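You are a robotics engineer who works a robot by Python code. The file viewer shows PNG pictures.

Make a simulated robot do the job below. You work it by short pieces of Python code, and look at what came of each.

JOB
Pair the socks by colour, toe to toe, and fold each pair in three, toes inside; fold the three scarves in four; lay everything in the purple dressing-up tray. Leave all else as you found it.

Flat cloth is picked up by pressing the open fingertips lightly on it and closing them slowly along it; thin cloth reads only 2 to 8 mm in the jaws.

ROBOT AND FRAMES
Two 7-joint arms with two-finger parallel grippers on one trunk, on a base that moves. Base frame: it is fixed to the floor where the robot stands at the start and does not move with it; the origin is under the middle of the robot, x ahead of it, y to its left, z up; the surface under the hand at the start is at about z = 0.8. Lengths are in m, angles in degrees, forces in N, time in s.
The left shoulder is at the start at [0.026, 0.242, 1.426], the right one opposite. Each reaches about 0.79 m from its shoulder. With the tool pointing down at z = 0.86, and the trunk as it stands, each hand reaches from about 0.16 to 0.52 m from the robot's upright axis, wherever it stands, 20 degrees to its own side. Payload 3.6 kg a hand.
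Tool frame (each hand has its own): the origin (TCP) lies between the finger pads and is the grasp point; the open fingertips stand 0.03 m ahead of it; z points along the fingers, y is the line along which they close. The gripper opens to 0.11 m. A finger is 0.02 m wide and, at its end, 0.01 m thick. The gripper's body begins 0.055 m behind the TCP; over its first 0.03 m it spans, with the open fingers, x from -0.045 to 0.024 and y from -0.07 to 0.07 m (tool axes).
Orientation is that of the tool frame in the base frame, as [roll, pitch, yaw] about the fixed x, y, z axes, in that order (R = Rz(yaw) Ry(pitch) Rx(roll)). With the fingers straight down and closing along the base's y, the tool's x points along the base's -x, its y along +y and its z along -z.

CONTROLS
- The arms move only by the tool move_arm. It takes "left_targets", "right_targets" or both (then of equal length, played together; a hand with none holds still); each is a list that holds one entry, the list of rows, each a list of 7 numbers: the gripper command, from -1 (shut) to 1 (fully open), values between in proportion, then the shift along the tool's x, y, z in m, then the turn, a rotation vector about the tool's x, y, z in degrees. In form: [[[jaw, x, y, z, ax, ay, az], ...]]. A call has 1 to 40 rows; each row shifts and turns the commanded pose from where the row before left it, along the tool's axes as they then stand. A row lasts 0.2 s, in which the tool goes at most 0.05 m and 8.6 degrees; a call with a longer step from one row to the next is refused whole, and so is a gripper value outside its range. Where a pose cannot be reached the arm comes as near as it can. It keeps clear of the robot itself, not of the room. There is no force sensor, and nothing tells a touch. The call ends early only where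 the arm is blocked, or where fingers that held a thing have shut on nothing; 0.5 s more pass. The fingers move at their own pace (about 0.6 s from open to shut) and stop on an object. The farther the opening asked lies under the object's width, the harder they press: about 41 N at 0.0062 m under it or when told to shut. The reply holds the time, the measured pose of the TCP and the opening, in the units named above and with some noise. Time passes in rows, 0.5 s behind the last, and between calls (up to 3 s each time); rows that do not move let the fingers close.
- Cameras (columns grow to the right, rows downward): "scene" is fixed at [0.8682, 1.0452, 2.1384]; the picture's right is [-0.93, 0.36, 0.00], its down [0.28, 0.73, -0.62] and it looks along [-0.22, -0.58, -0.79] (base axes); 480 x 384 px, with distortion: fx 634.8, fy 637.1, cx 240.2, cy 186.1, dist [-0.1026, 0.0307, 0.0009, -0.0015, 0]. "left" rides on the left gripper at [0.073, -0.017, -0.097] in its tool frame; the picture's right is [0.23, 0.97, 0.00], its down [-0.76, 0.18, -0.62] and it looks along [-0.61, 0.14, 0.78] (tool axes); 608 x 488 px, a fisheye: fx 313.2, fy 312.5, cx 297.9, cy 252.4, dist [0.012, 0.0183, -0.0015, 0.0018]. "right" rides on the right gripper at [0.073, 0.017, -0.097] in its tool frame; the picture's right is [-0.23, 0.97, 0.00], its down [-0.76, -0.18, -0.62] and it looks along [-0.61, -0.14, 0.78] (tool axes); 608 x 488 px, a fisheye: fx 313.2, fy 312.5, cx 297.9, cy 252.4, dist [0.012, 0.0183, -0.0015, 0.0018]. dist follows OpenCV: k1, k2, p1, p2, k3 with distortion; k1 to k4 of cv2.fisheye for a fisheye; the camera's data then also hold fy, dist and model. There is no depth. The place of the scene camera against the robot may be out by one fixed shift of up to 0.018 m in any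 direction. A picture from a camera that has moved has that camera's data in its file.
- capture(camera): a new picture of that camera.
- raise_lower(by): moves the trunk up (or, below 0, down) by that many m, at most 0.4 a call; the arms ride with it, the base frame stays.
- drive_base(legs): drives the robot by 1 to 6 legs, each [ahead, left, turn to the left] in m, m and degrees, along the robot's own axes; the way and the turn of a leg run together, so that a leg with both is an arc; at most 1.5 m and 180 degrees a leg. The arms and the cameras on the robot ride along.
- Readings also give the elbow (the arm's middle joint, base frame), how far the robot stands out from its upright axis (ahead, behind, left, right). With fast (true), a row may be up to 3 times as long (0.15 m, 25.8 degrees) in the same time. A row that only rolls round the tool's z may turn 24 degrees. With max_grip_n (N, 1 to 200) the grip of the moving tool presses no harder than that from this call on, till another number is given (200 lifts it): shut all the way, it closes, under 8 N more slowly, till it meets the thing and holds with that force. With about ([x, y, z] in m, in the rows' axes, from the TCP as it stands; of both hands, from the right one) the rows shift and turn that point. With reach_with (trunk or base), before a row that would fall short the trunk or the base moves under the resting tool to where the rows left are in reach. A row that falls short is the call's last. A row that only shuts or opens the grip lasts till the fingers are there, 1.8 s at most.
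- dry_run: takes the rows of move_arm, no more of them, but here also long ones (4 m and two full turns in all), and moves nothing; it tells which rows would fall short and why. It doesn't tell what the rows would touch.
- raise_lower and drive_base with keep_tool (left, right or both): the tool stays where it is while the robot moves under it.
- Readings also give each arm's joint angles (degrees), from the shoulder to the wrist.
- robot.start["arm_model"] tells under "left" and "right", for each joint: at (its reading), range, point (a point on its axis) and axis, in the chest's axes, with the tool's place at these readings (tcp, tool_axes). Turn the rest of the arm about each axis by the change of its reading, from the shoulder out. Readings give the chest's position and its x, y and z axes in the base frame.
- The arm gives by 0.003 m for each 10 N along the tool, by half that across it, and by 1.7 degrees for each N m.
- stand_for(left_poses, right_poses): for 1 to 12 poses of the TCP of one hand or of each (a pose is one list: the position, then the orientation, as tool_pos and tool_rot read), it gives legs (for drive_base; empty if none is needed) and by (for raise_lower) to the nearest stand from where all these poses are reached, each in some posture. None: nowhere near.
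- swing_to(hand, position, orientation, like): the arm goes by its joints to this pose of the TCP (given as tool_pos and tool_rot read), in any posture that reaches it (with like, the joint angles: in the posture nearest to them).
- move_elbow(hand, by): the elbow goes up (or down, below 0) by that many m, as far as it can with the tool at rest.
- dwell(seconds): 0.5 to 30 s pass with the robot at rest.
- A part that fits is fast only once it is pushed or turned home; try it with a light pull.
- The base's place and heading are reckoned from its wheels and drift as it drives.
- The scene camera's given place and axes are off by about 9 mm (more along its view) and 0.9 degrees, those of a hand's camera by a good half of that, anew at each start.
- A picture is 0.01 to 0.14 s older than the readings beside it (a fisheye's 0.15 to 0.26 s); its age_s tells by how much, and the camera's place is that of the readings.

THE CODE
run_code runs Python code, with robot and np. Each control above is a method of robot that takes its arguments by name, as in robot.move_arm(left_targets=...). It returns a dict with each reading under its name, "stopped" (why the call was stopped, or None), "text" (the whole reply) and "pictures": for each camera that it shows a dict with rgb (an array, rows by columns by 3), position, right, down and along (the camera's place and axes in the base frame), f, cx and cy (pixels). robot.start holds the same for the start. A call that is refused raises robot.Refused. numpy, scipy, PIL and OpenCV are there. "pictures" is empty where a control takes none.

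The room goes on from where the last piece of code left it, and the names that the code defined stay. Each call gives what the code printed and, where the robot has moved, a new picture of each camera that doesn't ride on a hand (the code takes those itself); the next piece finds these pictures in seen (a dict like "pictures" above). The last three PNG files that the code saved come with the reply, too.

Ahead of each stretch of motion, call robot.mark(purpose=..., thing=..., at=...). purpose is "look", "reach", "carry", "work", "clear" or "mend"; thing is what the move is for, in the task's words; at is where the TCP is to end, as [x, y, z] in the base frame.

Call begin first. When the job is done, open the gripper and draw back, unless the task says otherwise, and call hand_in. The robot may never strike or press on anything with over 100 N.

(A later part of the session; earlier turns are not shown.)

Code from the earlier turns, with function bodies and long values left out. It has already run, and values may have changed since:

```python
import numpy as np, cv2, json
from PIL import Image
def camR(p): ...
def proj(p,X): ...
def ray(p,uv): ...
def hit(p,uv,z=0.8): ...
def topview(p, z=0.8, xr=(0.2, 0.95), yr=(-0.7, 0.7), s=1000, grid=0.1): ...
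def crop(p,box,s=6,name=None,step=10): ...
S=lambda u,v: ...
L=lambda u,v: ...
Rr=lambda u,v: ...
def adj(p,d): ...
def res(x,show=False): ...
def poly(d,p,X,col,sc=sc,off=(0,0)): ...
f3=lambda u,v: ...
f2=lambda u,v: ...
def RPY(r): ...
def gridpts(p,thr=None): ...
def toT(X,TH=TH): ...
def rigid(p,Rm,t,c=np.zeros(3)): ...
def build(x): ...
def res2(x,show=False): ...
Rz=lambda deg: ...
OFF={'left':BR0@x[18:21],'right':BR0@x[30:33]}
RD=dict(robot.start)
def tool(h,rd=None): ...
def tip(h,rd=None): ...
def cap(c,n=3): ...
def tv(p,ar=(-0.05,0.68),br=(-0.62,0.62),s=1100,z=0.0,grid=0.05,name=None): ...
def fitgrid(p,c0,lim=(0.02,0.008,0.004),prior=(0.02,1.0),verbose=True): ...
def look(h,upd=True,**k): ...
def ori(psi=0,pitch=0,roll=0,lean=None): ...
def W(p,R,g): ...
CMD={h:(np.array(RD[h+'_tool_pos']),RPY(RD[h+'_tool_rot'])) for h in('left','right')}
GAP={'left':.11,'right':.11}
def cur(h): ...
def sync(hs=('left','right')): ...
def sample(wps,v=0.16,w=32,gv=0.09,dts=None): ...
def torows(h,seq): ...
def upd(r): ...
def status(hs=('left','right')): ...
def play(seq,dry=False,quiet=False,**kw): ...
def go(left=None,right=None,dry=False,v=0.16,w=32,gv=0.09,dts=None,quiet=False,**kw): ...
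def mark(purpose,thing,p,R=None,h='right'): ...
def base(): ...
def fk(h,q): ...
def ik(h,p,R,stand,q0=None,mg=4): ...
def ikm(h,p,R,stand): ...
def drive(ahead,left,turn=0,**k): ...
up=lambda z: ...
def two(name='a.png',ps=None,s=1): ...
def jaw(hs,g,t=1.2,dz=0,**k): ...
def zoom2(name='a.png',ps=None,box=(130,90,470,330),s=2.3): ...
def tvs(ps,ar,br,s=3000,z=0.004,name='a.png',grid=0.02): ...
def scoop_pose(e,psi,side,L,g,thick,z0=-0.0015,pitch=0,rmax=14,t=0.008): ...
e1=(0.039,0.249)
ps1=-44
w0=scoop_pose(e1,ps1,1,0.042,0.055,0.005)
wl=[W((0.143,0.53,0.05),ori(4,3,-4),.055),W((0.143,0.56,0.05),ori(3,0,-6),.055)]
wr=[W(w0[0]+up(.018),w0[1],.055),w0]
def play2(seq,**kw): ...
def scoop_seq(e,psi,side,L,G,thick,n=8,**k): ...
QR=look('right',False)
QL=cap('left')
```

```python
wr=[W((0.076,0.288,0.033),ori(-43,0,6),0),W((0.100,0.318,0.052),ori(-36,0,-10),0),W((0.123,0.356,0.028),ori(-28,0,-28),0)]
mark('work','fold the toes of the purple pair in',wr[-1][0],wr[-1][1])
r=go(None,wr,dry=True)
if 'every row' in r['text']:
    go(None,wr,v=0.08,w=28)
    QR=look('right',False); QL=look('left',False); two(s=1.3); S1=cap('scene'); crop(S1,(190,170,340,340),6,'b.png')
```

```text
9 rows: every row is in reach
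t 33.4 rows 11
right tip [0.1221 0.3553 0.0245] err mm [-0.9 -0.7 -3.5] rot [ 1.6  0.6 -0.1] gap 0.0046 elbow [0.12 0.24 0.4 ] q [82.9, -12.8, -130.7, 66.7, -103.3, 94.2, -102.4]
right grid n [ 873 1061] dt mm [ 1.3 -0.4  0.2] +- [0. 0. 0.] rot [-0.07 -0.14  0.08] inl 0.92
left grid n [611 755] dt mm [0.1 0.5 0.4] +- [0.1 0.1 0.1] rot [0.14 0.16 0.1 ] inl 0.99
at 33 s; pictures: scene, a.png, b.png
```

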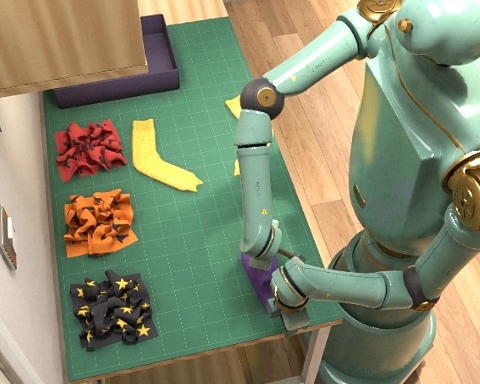

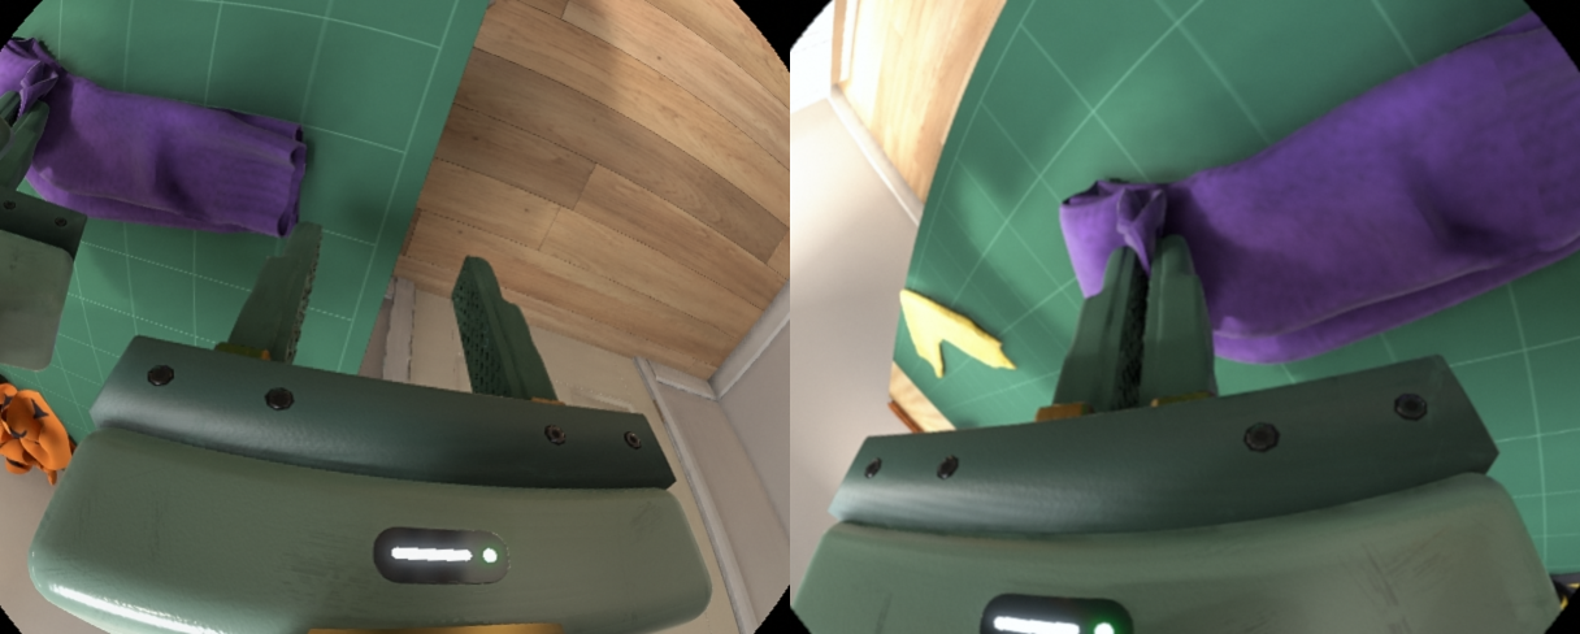

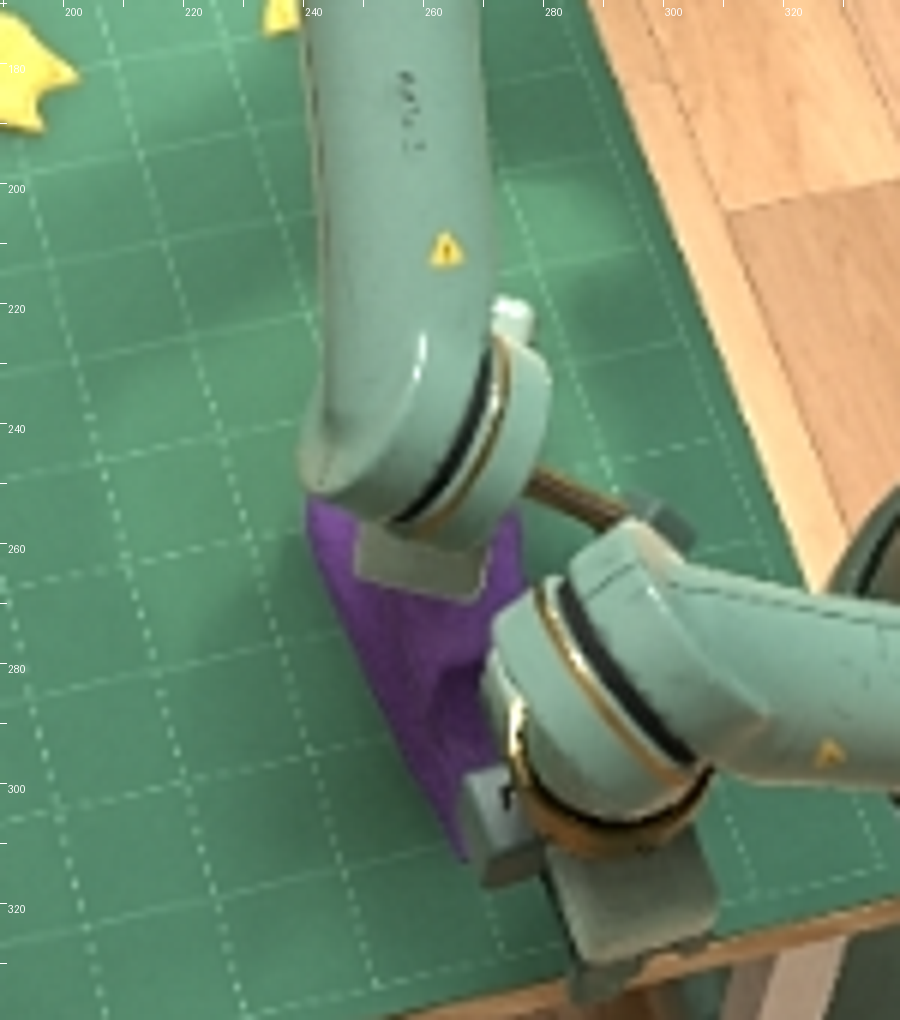

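```python
print(RD['text'][-300:])
tvs([QL,QR],(0.02,0.24),(0.26,0.56),2600,0.012); zoom2('b.png',[QR],(170,100,400,300),5)
```

```text
n about the tool's z of: [290.0, -70.0]
trunk travel left (down, up): [-0.39, 0.373]
robot x, y, heading: [0.1551, 0.4114, -7.4]
stands out: [0.45, 0.28, 0.3, 0.31]
chest position: [0.1826, 0.4068, 1.2758]
chest axes: [[0.9888, -0.1264, -0.0799], [0.1268, 0.9919, -0.0002], [0.0793, -0.0099, 0.9968]]
at 33 s; pictures: a.png, b.png
```

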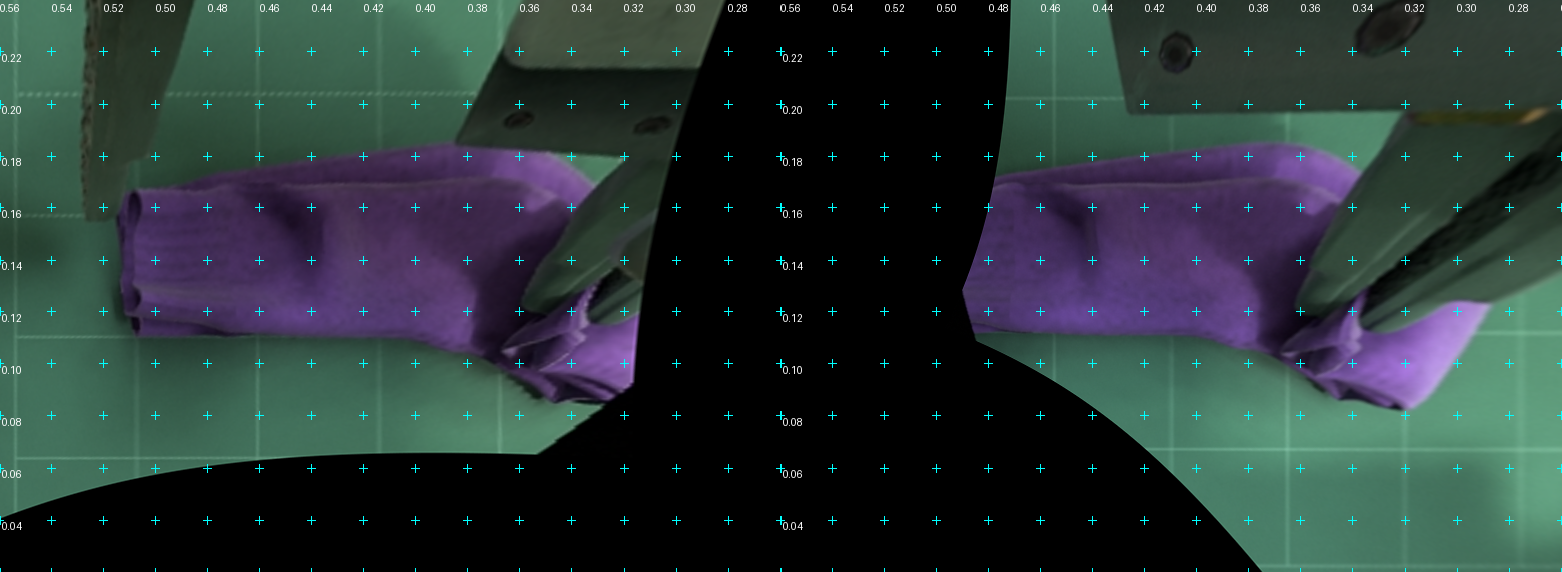

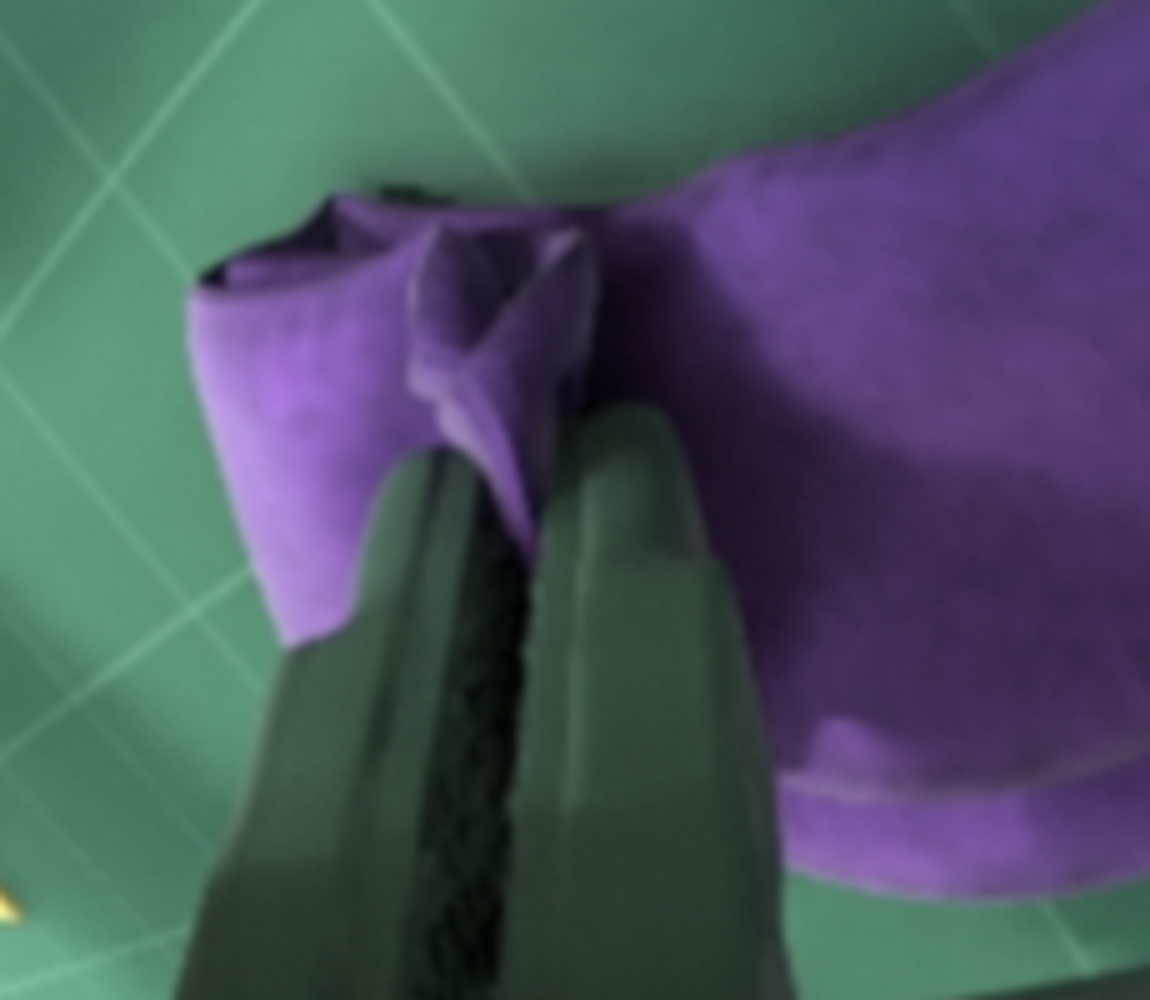

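```python
sync(['right']); OFF['right']+=[0.0013,-0.0004,0.0002]
d=np.array([0.47,0.88,0]); c=np.array([0.124,0.357,0])
wr=[W(c+d*0.024+up(.019),ori(-28,0,-8),0.05),W(c+d*0.028+up(.06),ori(-30,0,0),0.055)]
mark('clear','purple pair',wr[-1][0],wr[-1][1])
go(None,wr,v=0.07,w=25,gv=0.06)
QR=look('right',False); QL=look('left',False); two(s=1.3)
```

```text
t 35.8 rows 10
right tip [0.1378 0.3817 0.0593] err mm [ 0.6  0.1 -0.7] rot [ 0.4 -0.2 -0.2] gap 0.0536 elbow [0.14 0.14 0.42] q [88.0, 5.9, -120.0, 97.6, -121.9, 72.1, -73.3]
right grid n [1837 1878] dt mm [-1.8  0.3 -0.6] +- [0. 0. 0.] rot [ 0.05 -0.1   0.28] inl 0.97
left grid n [765 970] dt mm [0.2 0.5 0.8] +- [0.1 0.  0.1] rot [0.17 0.11 0.13] inl 0.99
at 36 s; pictures: scene, a.png
```

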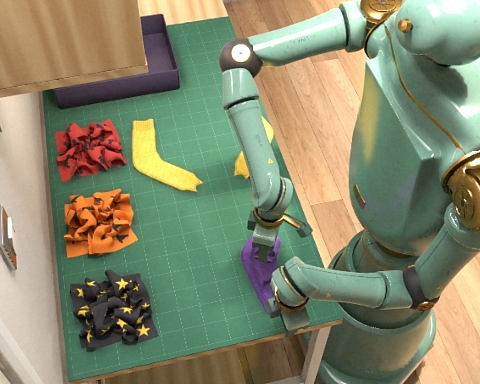

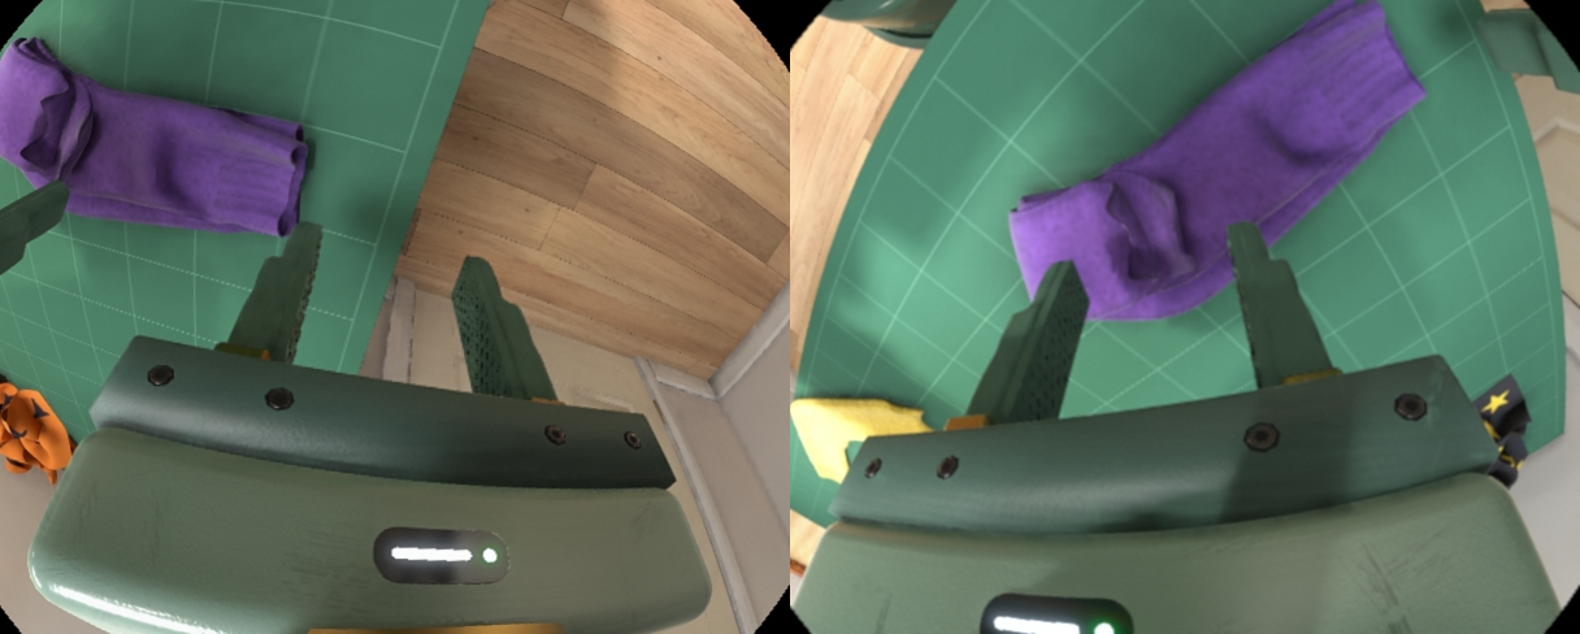

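```python
QR=look('right',False); QL=look('left',False); S1=cap('scene',6)
crop(QR,(150,110,350,260),6,'a.png'); crop(QL,(0,15,150,165),6,'b.png'); crop(S1,(225,215,305,315),10,'c.png')
```

```text
right grid n [1832 1894] dt mm [-1.8  0.3 -0.6] +- [0. 0. 0.] rot [ 0.05 -0.1   0.28] inl 0.96
left grid n [754 958] dt mm [0.2 0.5 0.8] +- [0.1 0.  0.1] rot [0.18 0.11 0.13] inl 0.99
at 36 s; pictures: a.png, b.png, c.png
```

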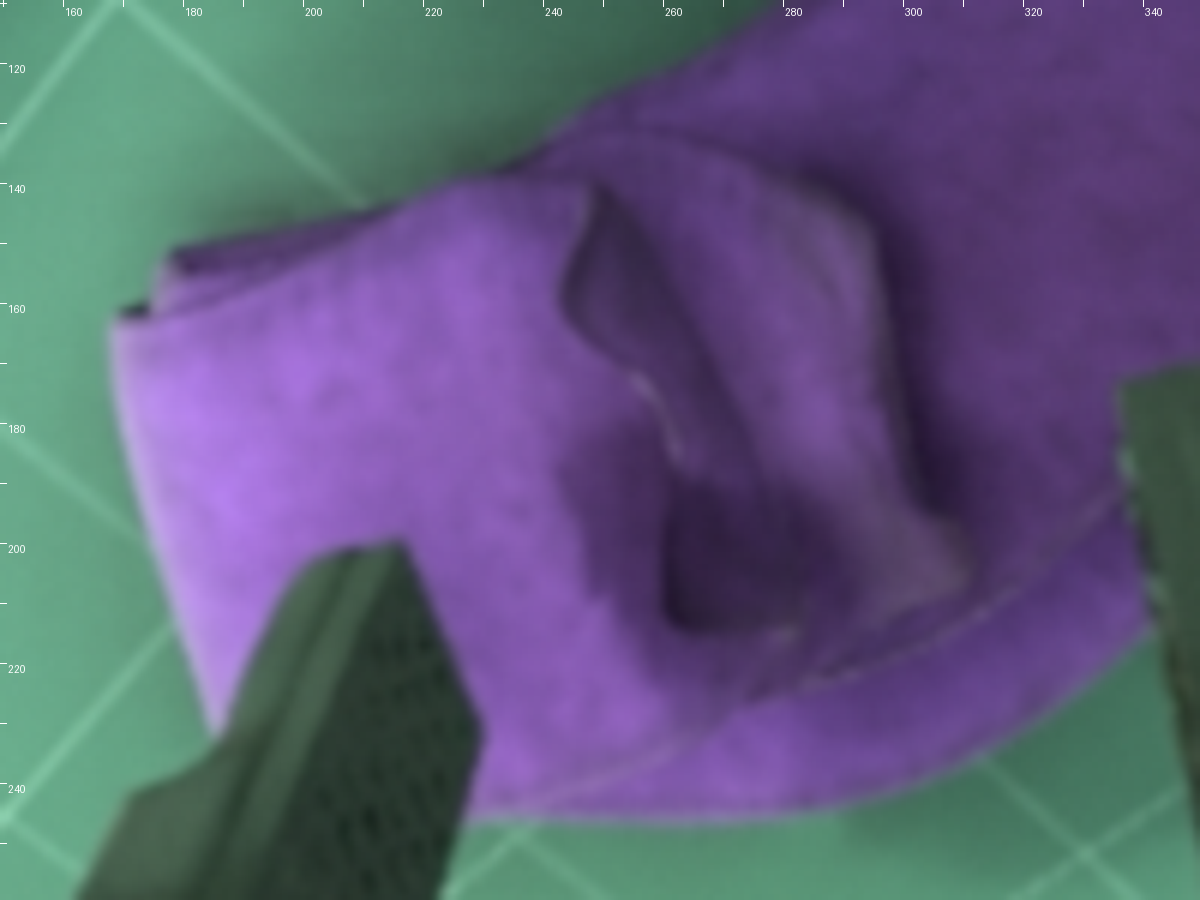

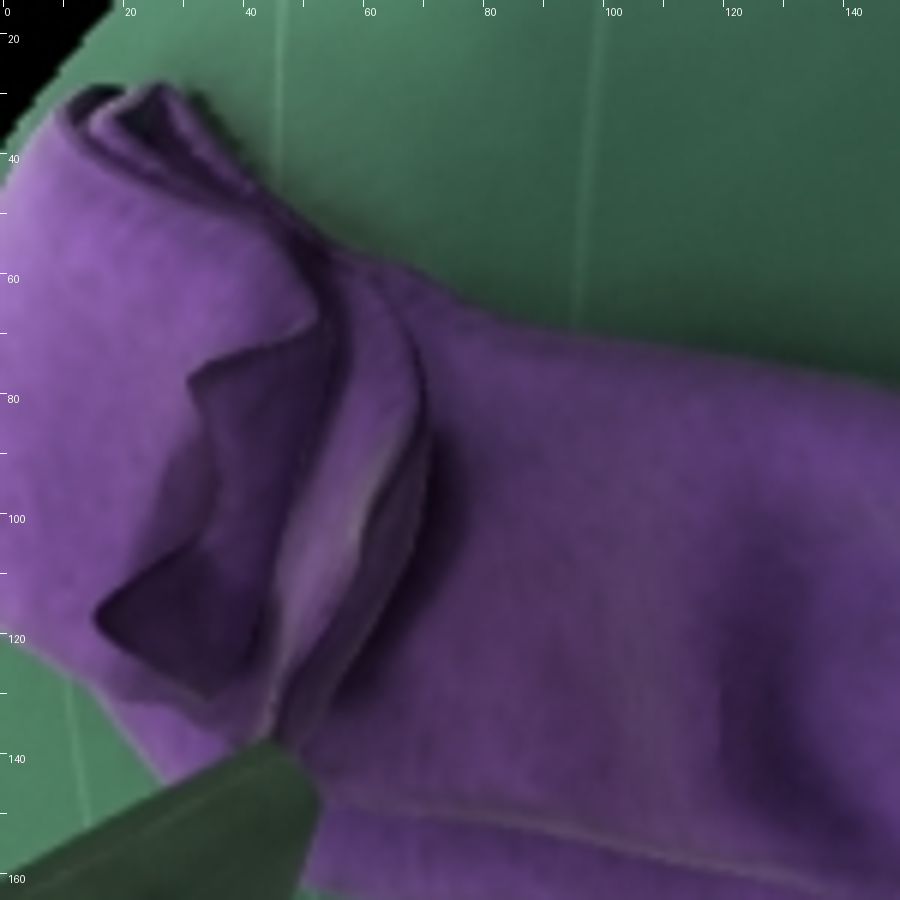

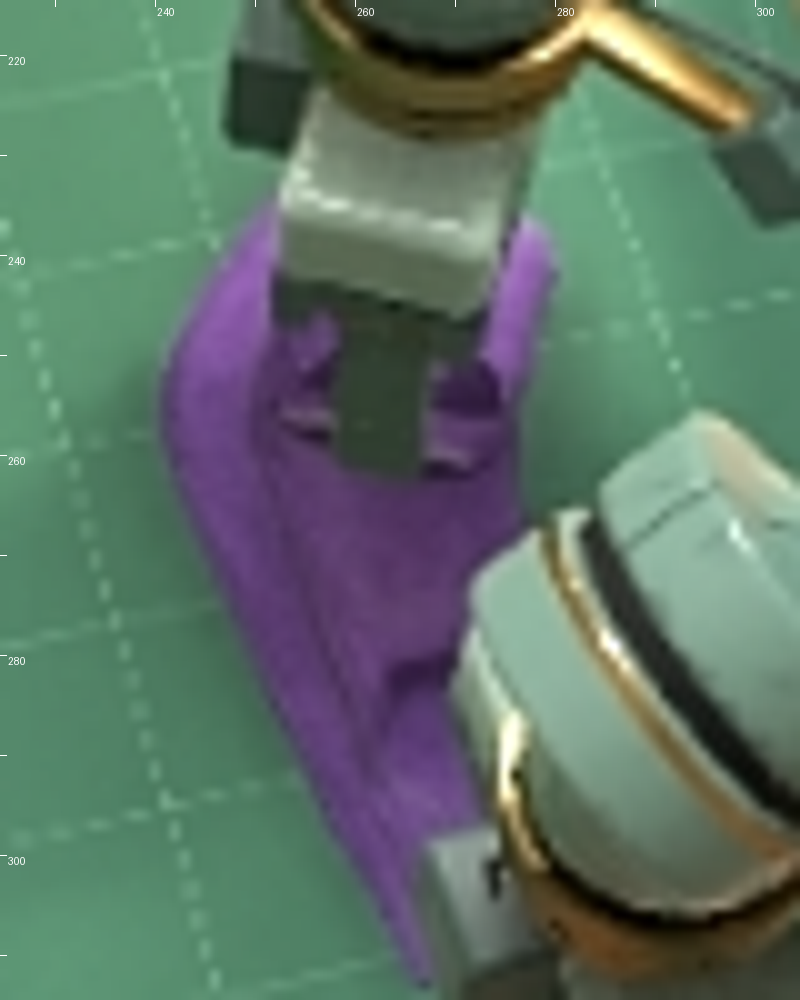

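```python
def tri(*obs):
    A=np.zeros((3,3)); b=np.zeros(3); Ls=[]
    for p,uv in obs:
        v=ray(p,uv)[0]; M=np.eye(3)-np.outer(v,v); A+=M; b+=M@p['position']; Ls.append((M,p['position']))
    X=np.linalg.solve(A,b); return X.round(4),round(max(np.linalg.norm(M@(X-o)) for M,o in Ls),4)
print(tri((QR,(243,160)),(QL,(31,78))),tri((QR,(261,212)),(QL,(15,117))),tri((QR,(249,141)),(QL,(52,67))))
print(tri((QR,(294,148)),(QL,(69,87))),tri((QR,(311,205)),(QL,(46,135))),tri((QR,(168,162)),(QL,(9,34))))
```

```text
(array([0.1145, 0.3749, 0.0318]), np.float64(0.0004)) (array([0.1408, 0.3618, 0.0375]), np.float64(0.0003)) (array([0.1107, 0.3793, 0.0165]), np.float64(0.0006))
(array([0.127 , 0.3942, 0.0159]), np.float64(0.0043)) (array([0.1574, 0.3812, 0.0279]), np.float64(0.0024)) (array([0.0866, 0.3392, 0.0211]), np.float64(0.0016))
at 36 s; pictures: none, as the robot has not moved
```

```python
OFF['right']+=[-0.0018,0.0003,-0.0006]
Rs=ori(-28,0,0)
wr=[W((0.114,0.338,0.045),Rs,.02),W((0.112,0.337,0.022),Rs,.014),W((0.126,0.365,0.017),Rs,.014),W((0.141,0.394,0.015),Rs,.014),W((0.143,0.392,0.05),Rs,.03),W((0.14,0.20,0.09),ori(-30,0,8),.06)]
mark('work','smooth the toes of the purple pair',wr[3][0],Rs)
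r=go(None,wr,dry=True)
if 'every row' in r['text']:
    go(None,wr,v=[.1,.07,.06,.06,.09,.2])
    QR=look('right'); QL=look('left'); two(s=1.3); S1=cap('scene'); crop(S1,(225,215,305,325),9,'b.png')
```

```text
14 rows: every row is in reach
t 40.0 rows 19
right tip [0.1404 0.1998 0.0902] err mm [ 0.4 -0.2  0.2] rot [ 0.   0.2 -0.5] gap 0.0595 elbow [ 0.07 -0.06  0.47] q [97.7, 44.1, -129.1, 122.0, -129.5, 59.2, -80.8]
right grid n [2779 2451] dt mm [0.1 3.5 2. ] +- [0. 0. 0.] rot [0.02 0.15 0.24] inl 0.95
left grid n [796 987] dt mm [0.2 0.6 0.8] +- [0.1 0.  0.1] rot [0.14 0.11 0.14] inl 0.99
at 40 s; pictures: scene, a.png, b.png
```

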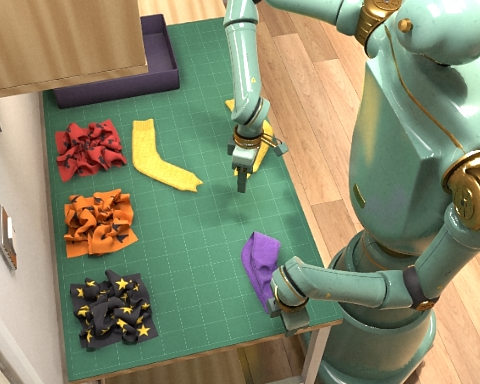

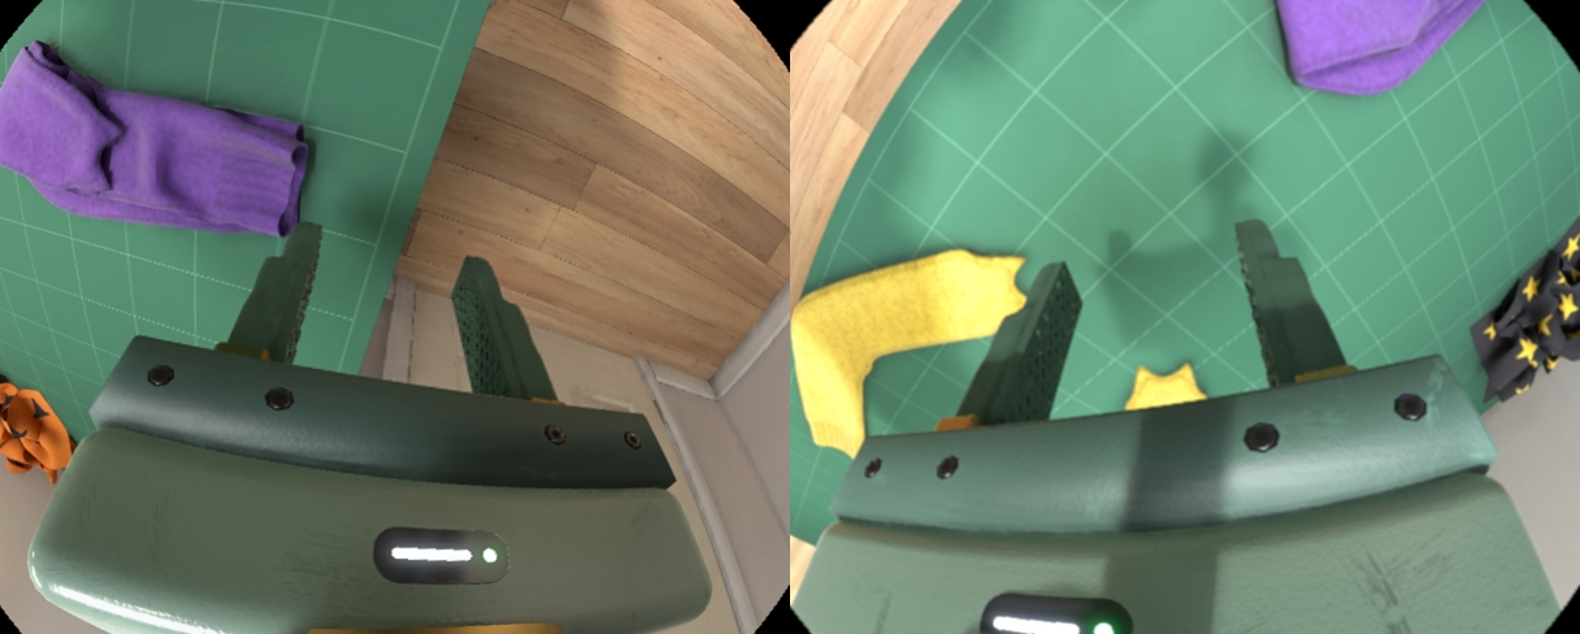

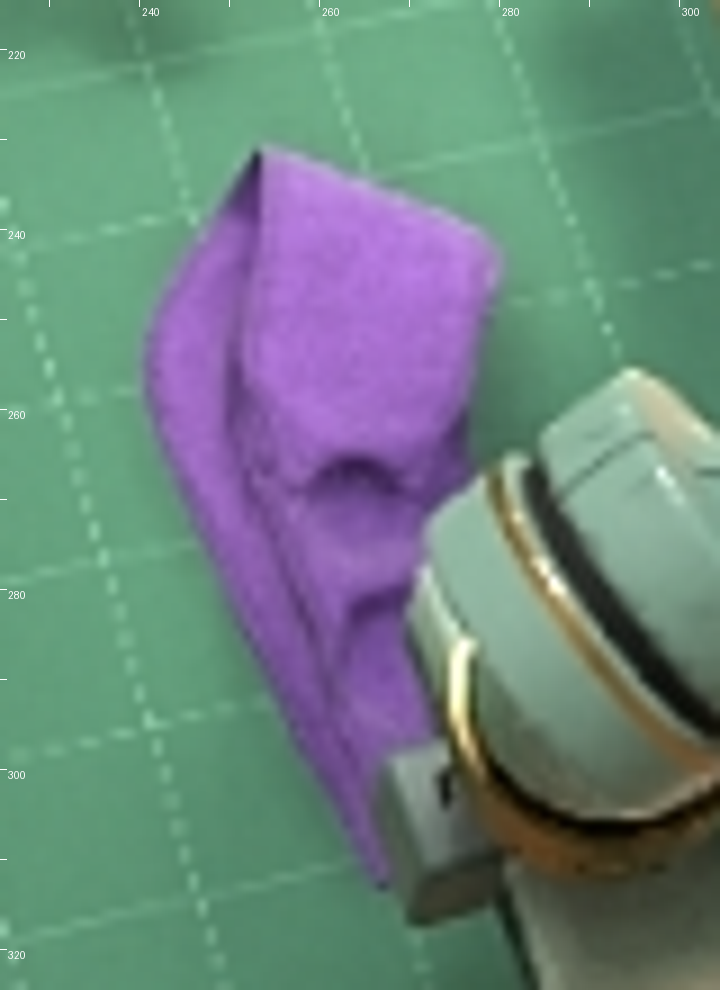

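```python
tvs([QL,S1],(0.04,0.22),(0.26,0.54),2800,0.012); crop(QL,(0,20,260,200),5,'b.png')
```

```text
at 40 s; pictures: a.png, b.png
```

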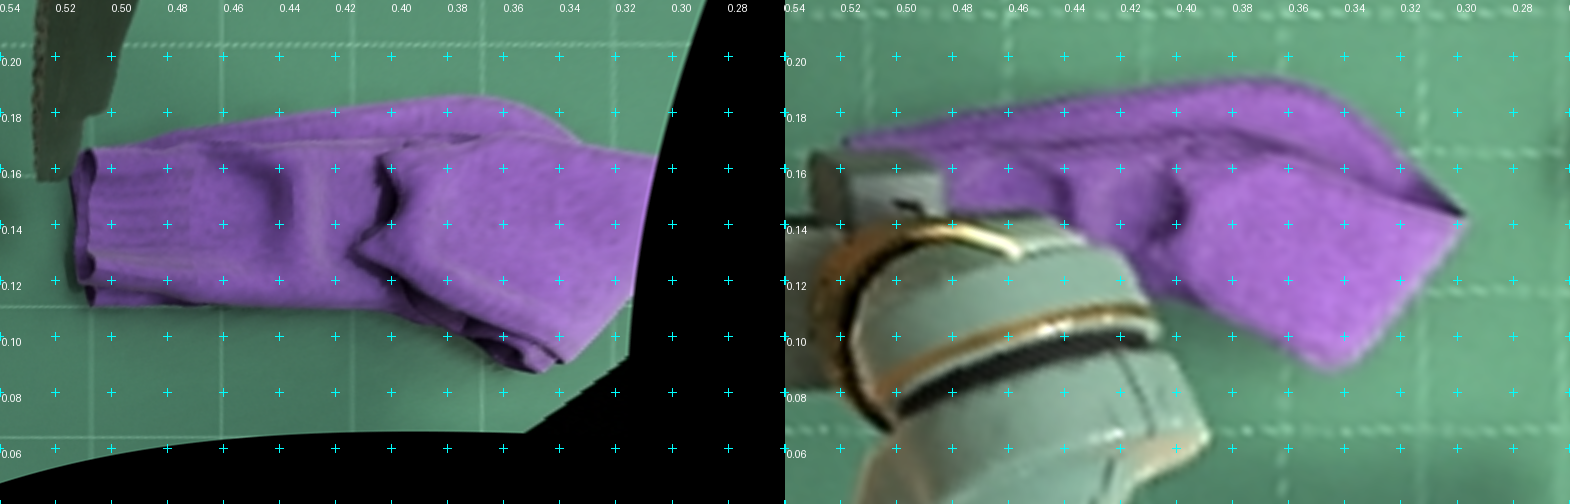

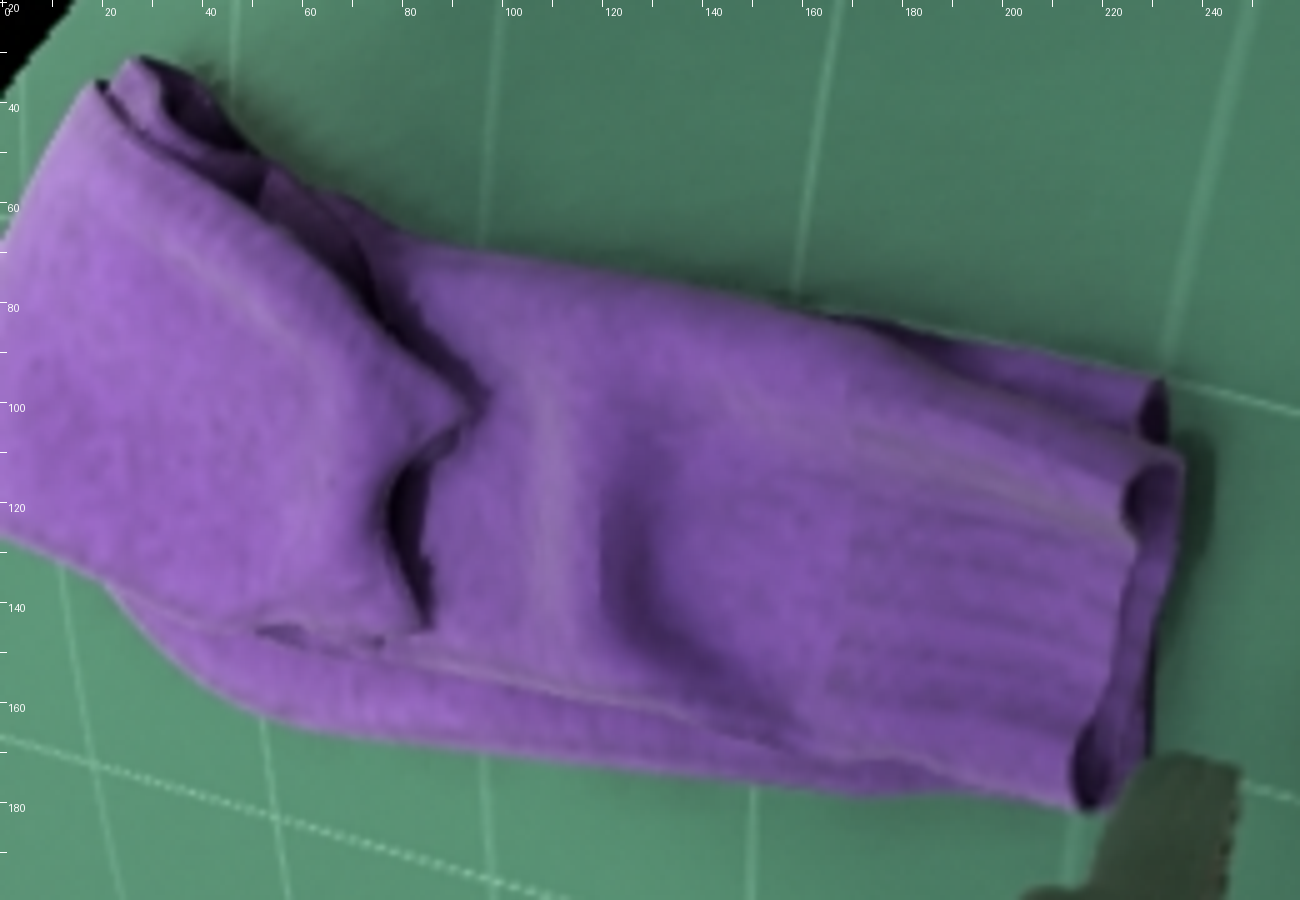

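```python
sync(['left'])
e2=(0.141,0.510); ps2=3
w0=scoop_pose(e2,ps2,-1,0.037,0.052,0.005,z0=-0.0005)
mark('reach','cuffs of the purple pair',w0[0],w0[1],'left')
wl=[W(w0[0]+up(.022),w0[1],.052),w0]
sq=sample({'left':wl},v=[.09,.05]); sq2=scoop_seq(e2,ps2,-1,0.037,0.052,0.005,z0=-0.0005)
r=play({'left':sq['left']+sq2},dry=True)
play(sq)
QL=look('left',False); zoom2(ps=[QL],s=3)
```

```text
18 rows: every row is in reach
t 41.9 rows 8
left tip [0.141  0.4993 0.0048] err mm [-0.5  0.3  2.4] rot [-0.1 -0.2  0.2] gap 0.054 elbow [-0.13  0.62  0.17] q [8.8, 1.1, -19.8, 103.9, 56.4, -133.5, 73.4]
left grid n [680 908] dt mm [-0.4 -0.2  1.3] +- [0.  0.  0.1] rot [-0.06  0.27  0.03] inl 0.98
at 42 s; pictures: scene, a.png
```

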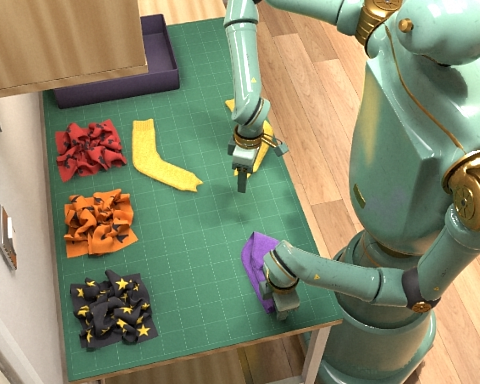

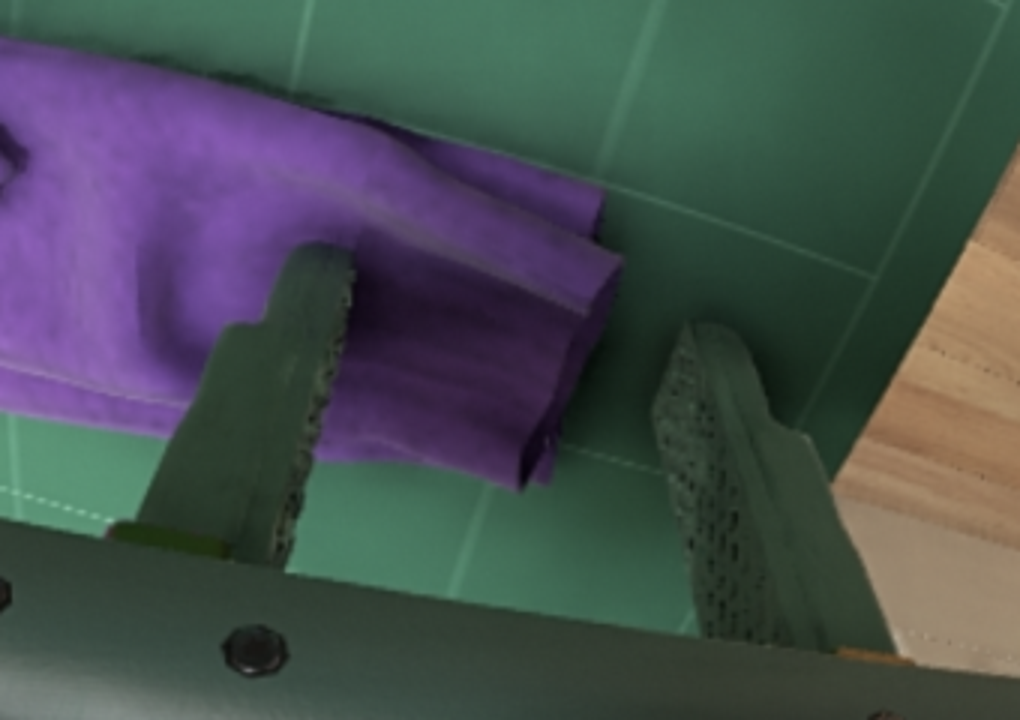

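```python
mark('work','cuffs of the purple pair',sq2[-1][0],sq2[-1][1],'left')
play2({'left':sq2})
QL=cap('left'); zoom2(ps=[QL],s=3)
```

```text
t 48.8
left tip [0.1421 0.4766 0.0054] err mm [-0.7  0.   0.8] rot [0.  0.1 0.3] gap 0.0076 elbow [-0.13  0.63  0.17] q [7.9, 1.5, -17.8, 104.0, 60.7, -126.5, 68.7]
at 49 s; pictures: scene, a.png
```

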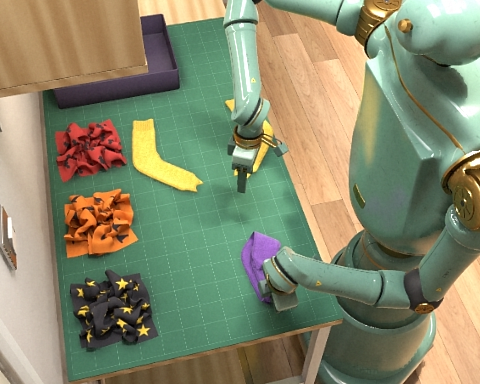

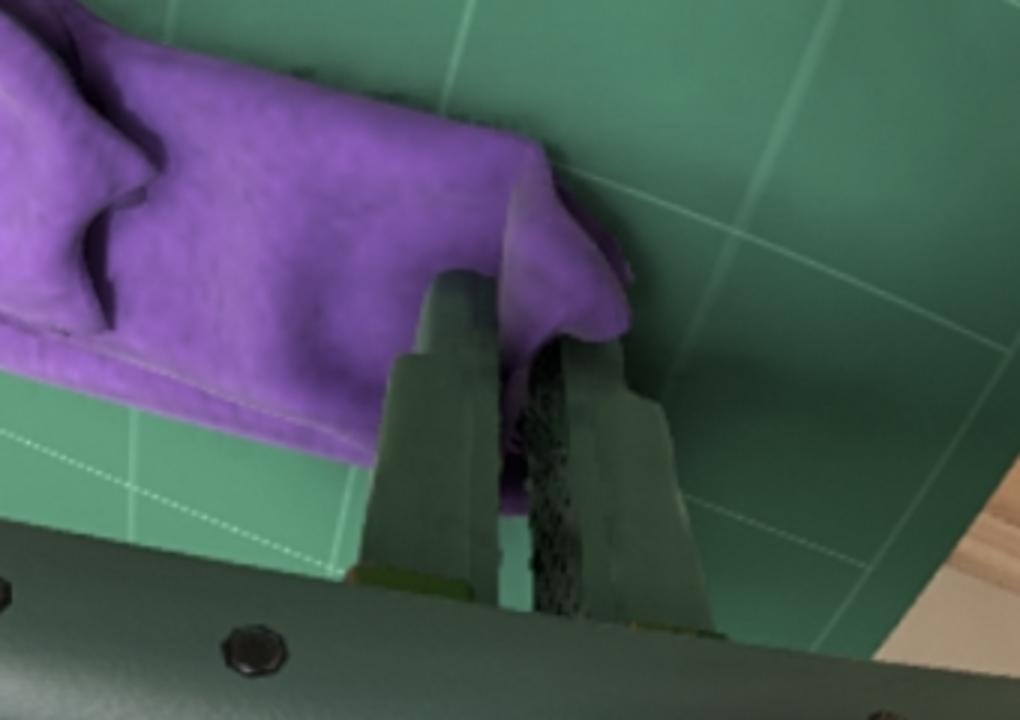

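```python
wl=[W((0.143,0.464,0.035),ori(2,0,-6),0),W((0.141,0.425,0.058),ori(-6,0,10),0),W((0.134,0.381,0.033),ori(-15,0,24),0)]
mark('work','fold the cuffs of the purple pair over the toes',wl[-1][0],wl[-1][1],'left')
r=go(wl,dry=True)
if 'every row' in r['text']:
    go(wl,v=0.08,w=28)
    QR=look('right',False); QL=look('left',False); two(s=1.3); S1=cap('scene'); crop(S1,(225,215,305,325),9,'b.png')
```

```text
9 rows: every row is in reach
t 52.9 rows 11
left tip [0.133  0.3812 0.0334] err mm [-1.   0.2  0.4] rot [ 0.2 -0.2  0. ] gap 0.0051 elbow [0.09 0.58 0.31] q [62.7, -2.8, -100.0, 81.6, 97.8, -127.0, 120.0]
right grid n [2540 2221] dt mm [ 0.3 -2.7 -0.2] +- [0. 0. 0.] rot [0.03 0.06 0.23] inl 0.95
left grid n [1205 1474] dt mm [0.7 1.7 0.6] +- [0. 0. 0.] rot [ 0.3  -0.54 -0.3 ] inl 0.93
at 53 s; pictures: scene, a.png, b.png
```

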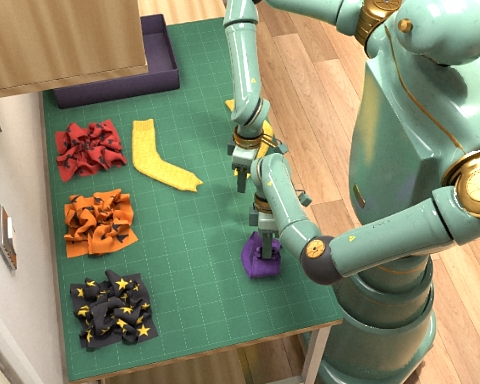

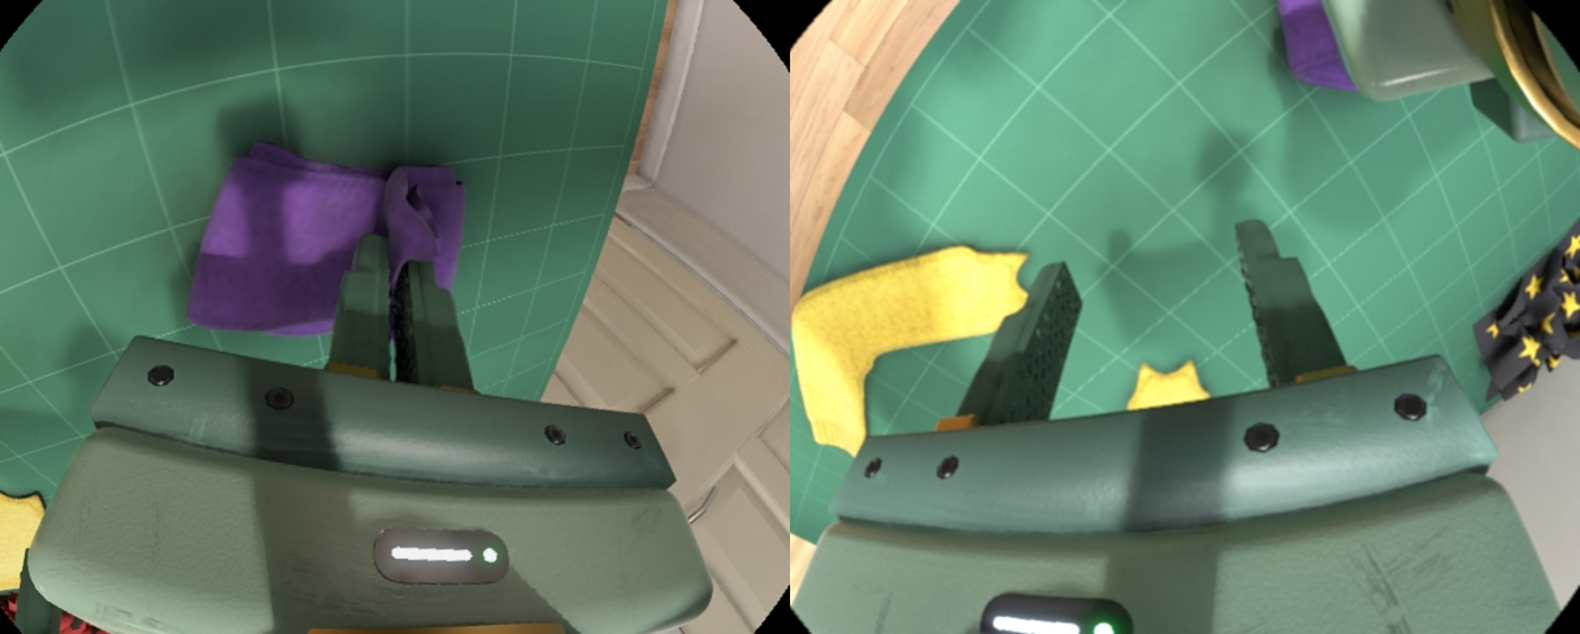

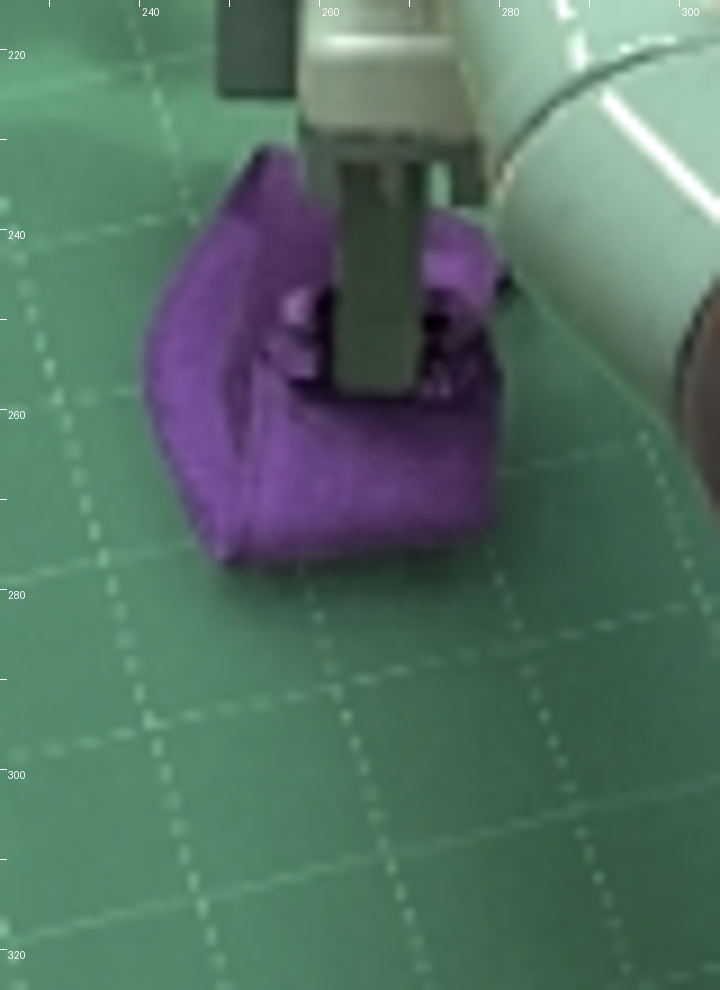

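```python
d=np.array([-0.27,-0.96,0]); c=np.array([0.133,0.378,0])
wl=[W(c+up(.026),ori(-15,0,20),0),W(c+d*0.012+up(.031),ori(-15,0,6),0.046)]
go(wl,v=0.05,w=25,gv=0.06)
QL=look('left',False); zoom2(ps=[QL],s=3); S1=cap('scene'); crop(S1,(225,215,305,305),9,'b.png')
```

```text
t 55.1 rows 7
left tip [0.1287 0.367  0.031 ] err mm [-1.   0.5  0. ] rot [ 0.1 -0.4  0.1] gap 0.0454 elbow [0.08 0.64 0.29] q [58.4, 7.1, -91.0, 91.2, 87.6, -111.1, 106.6]
left grid n [1417 1779] dt mm [1.3 1.9 0.4] +- [0. 0. 0.] rot [ 1.32 -0.59 -0.11] inl 0.98
at 55 s; pictures: scene, a.png, b.png
```

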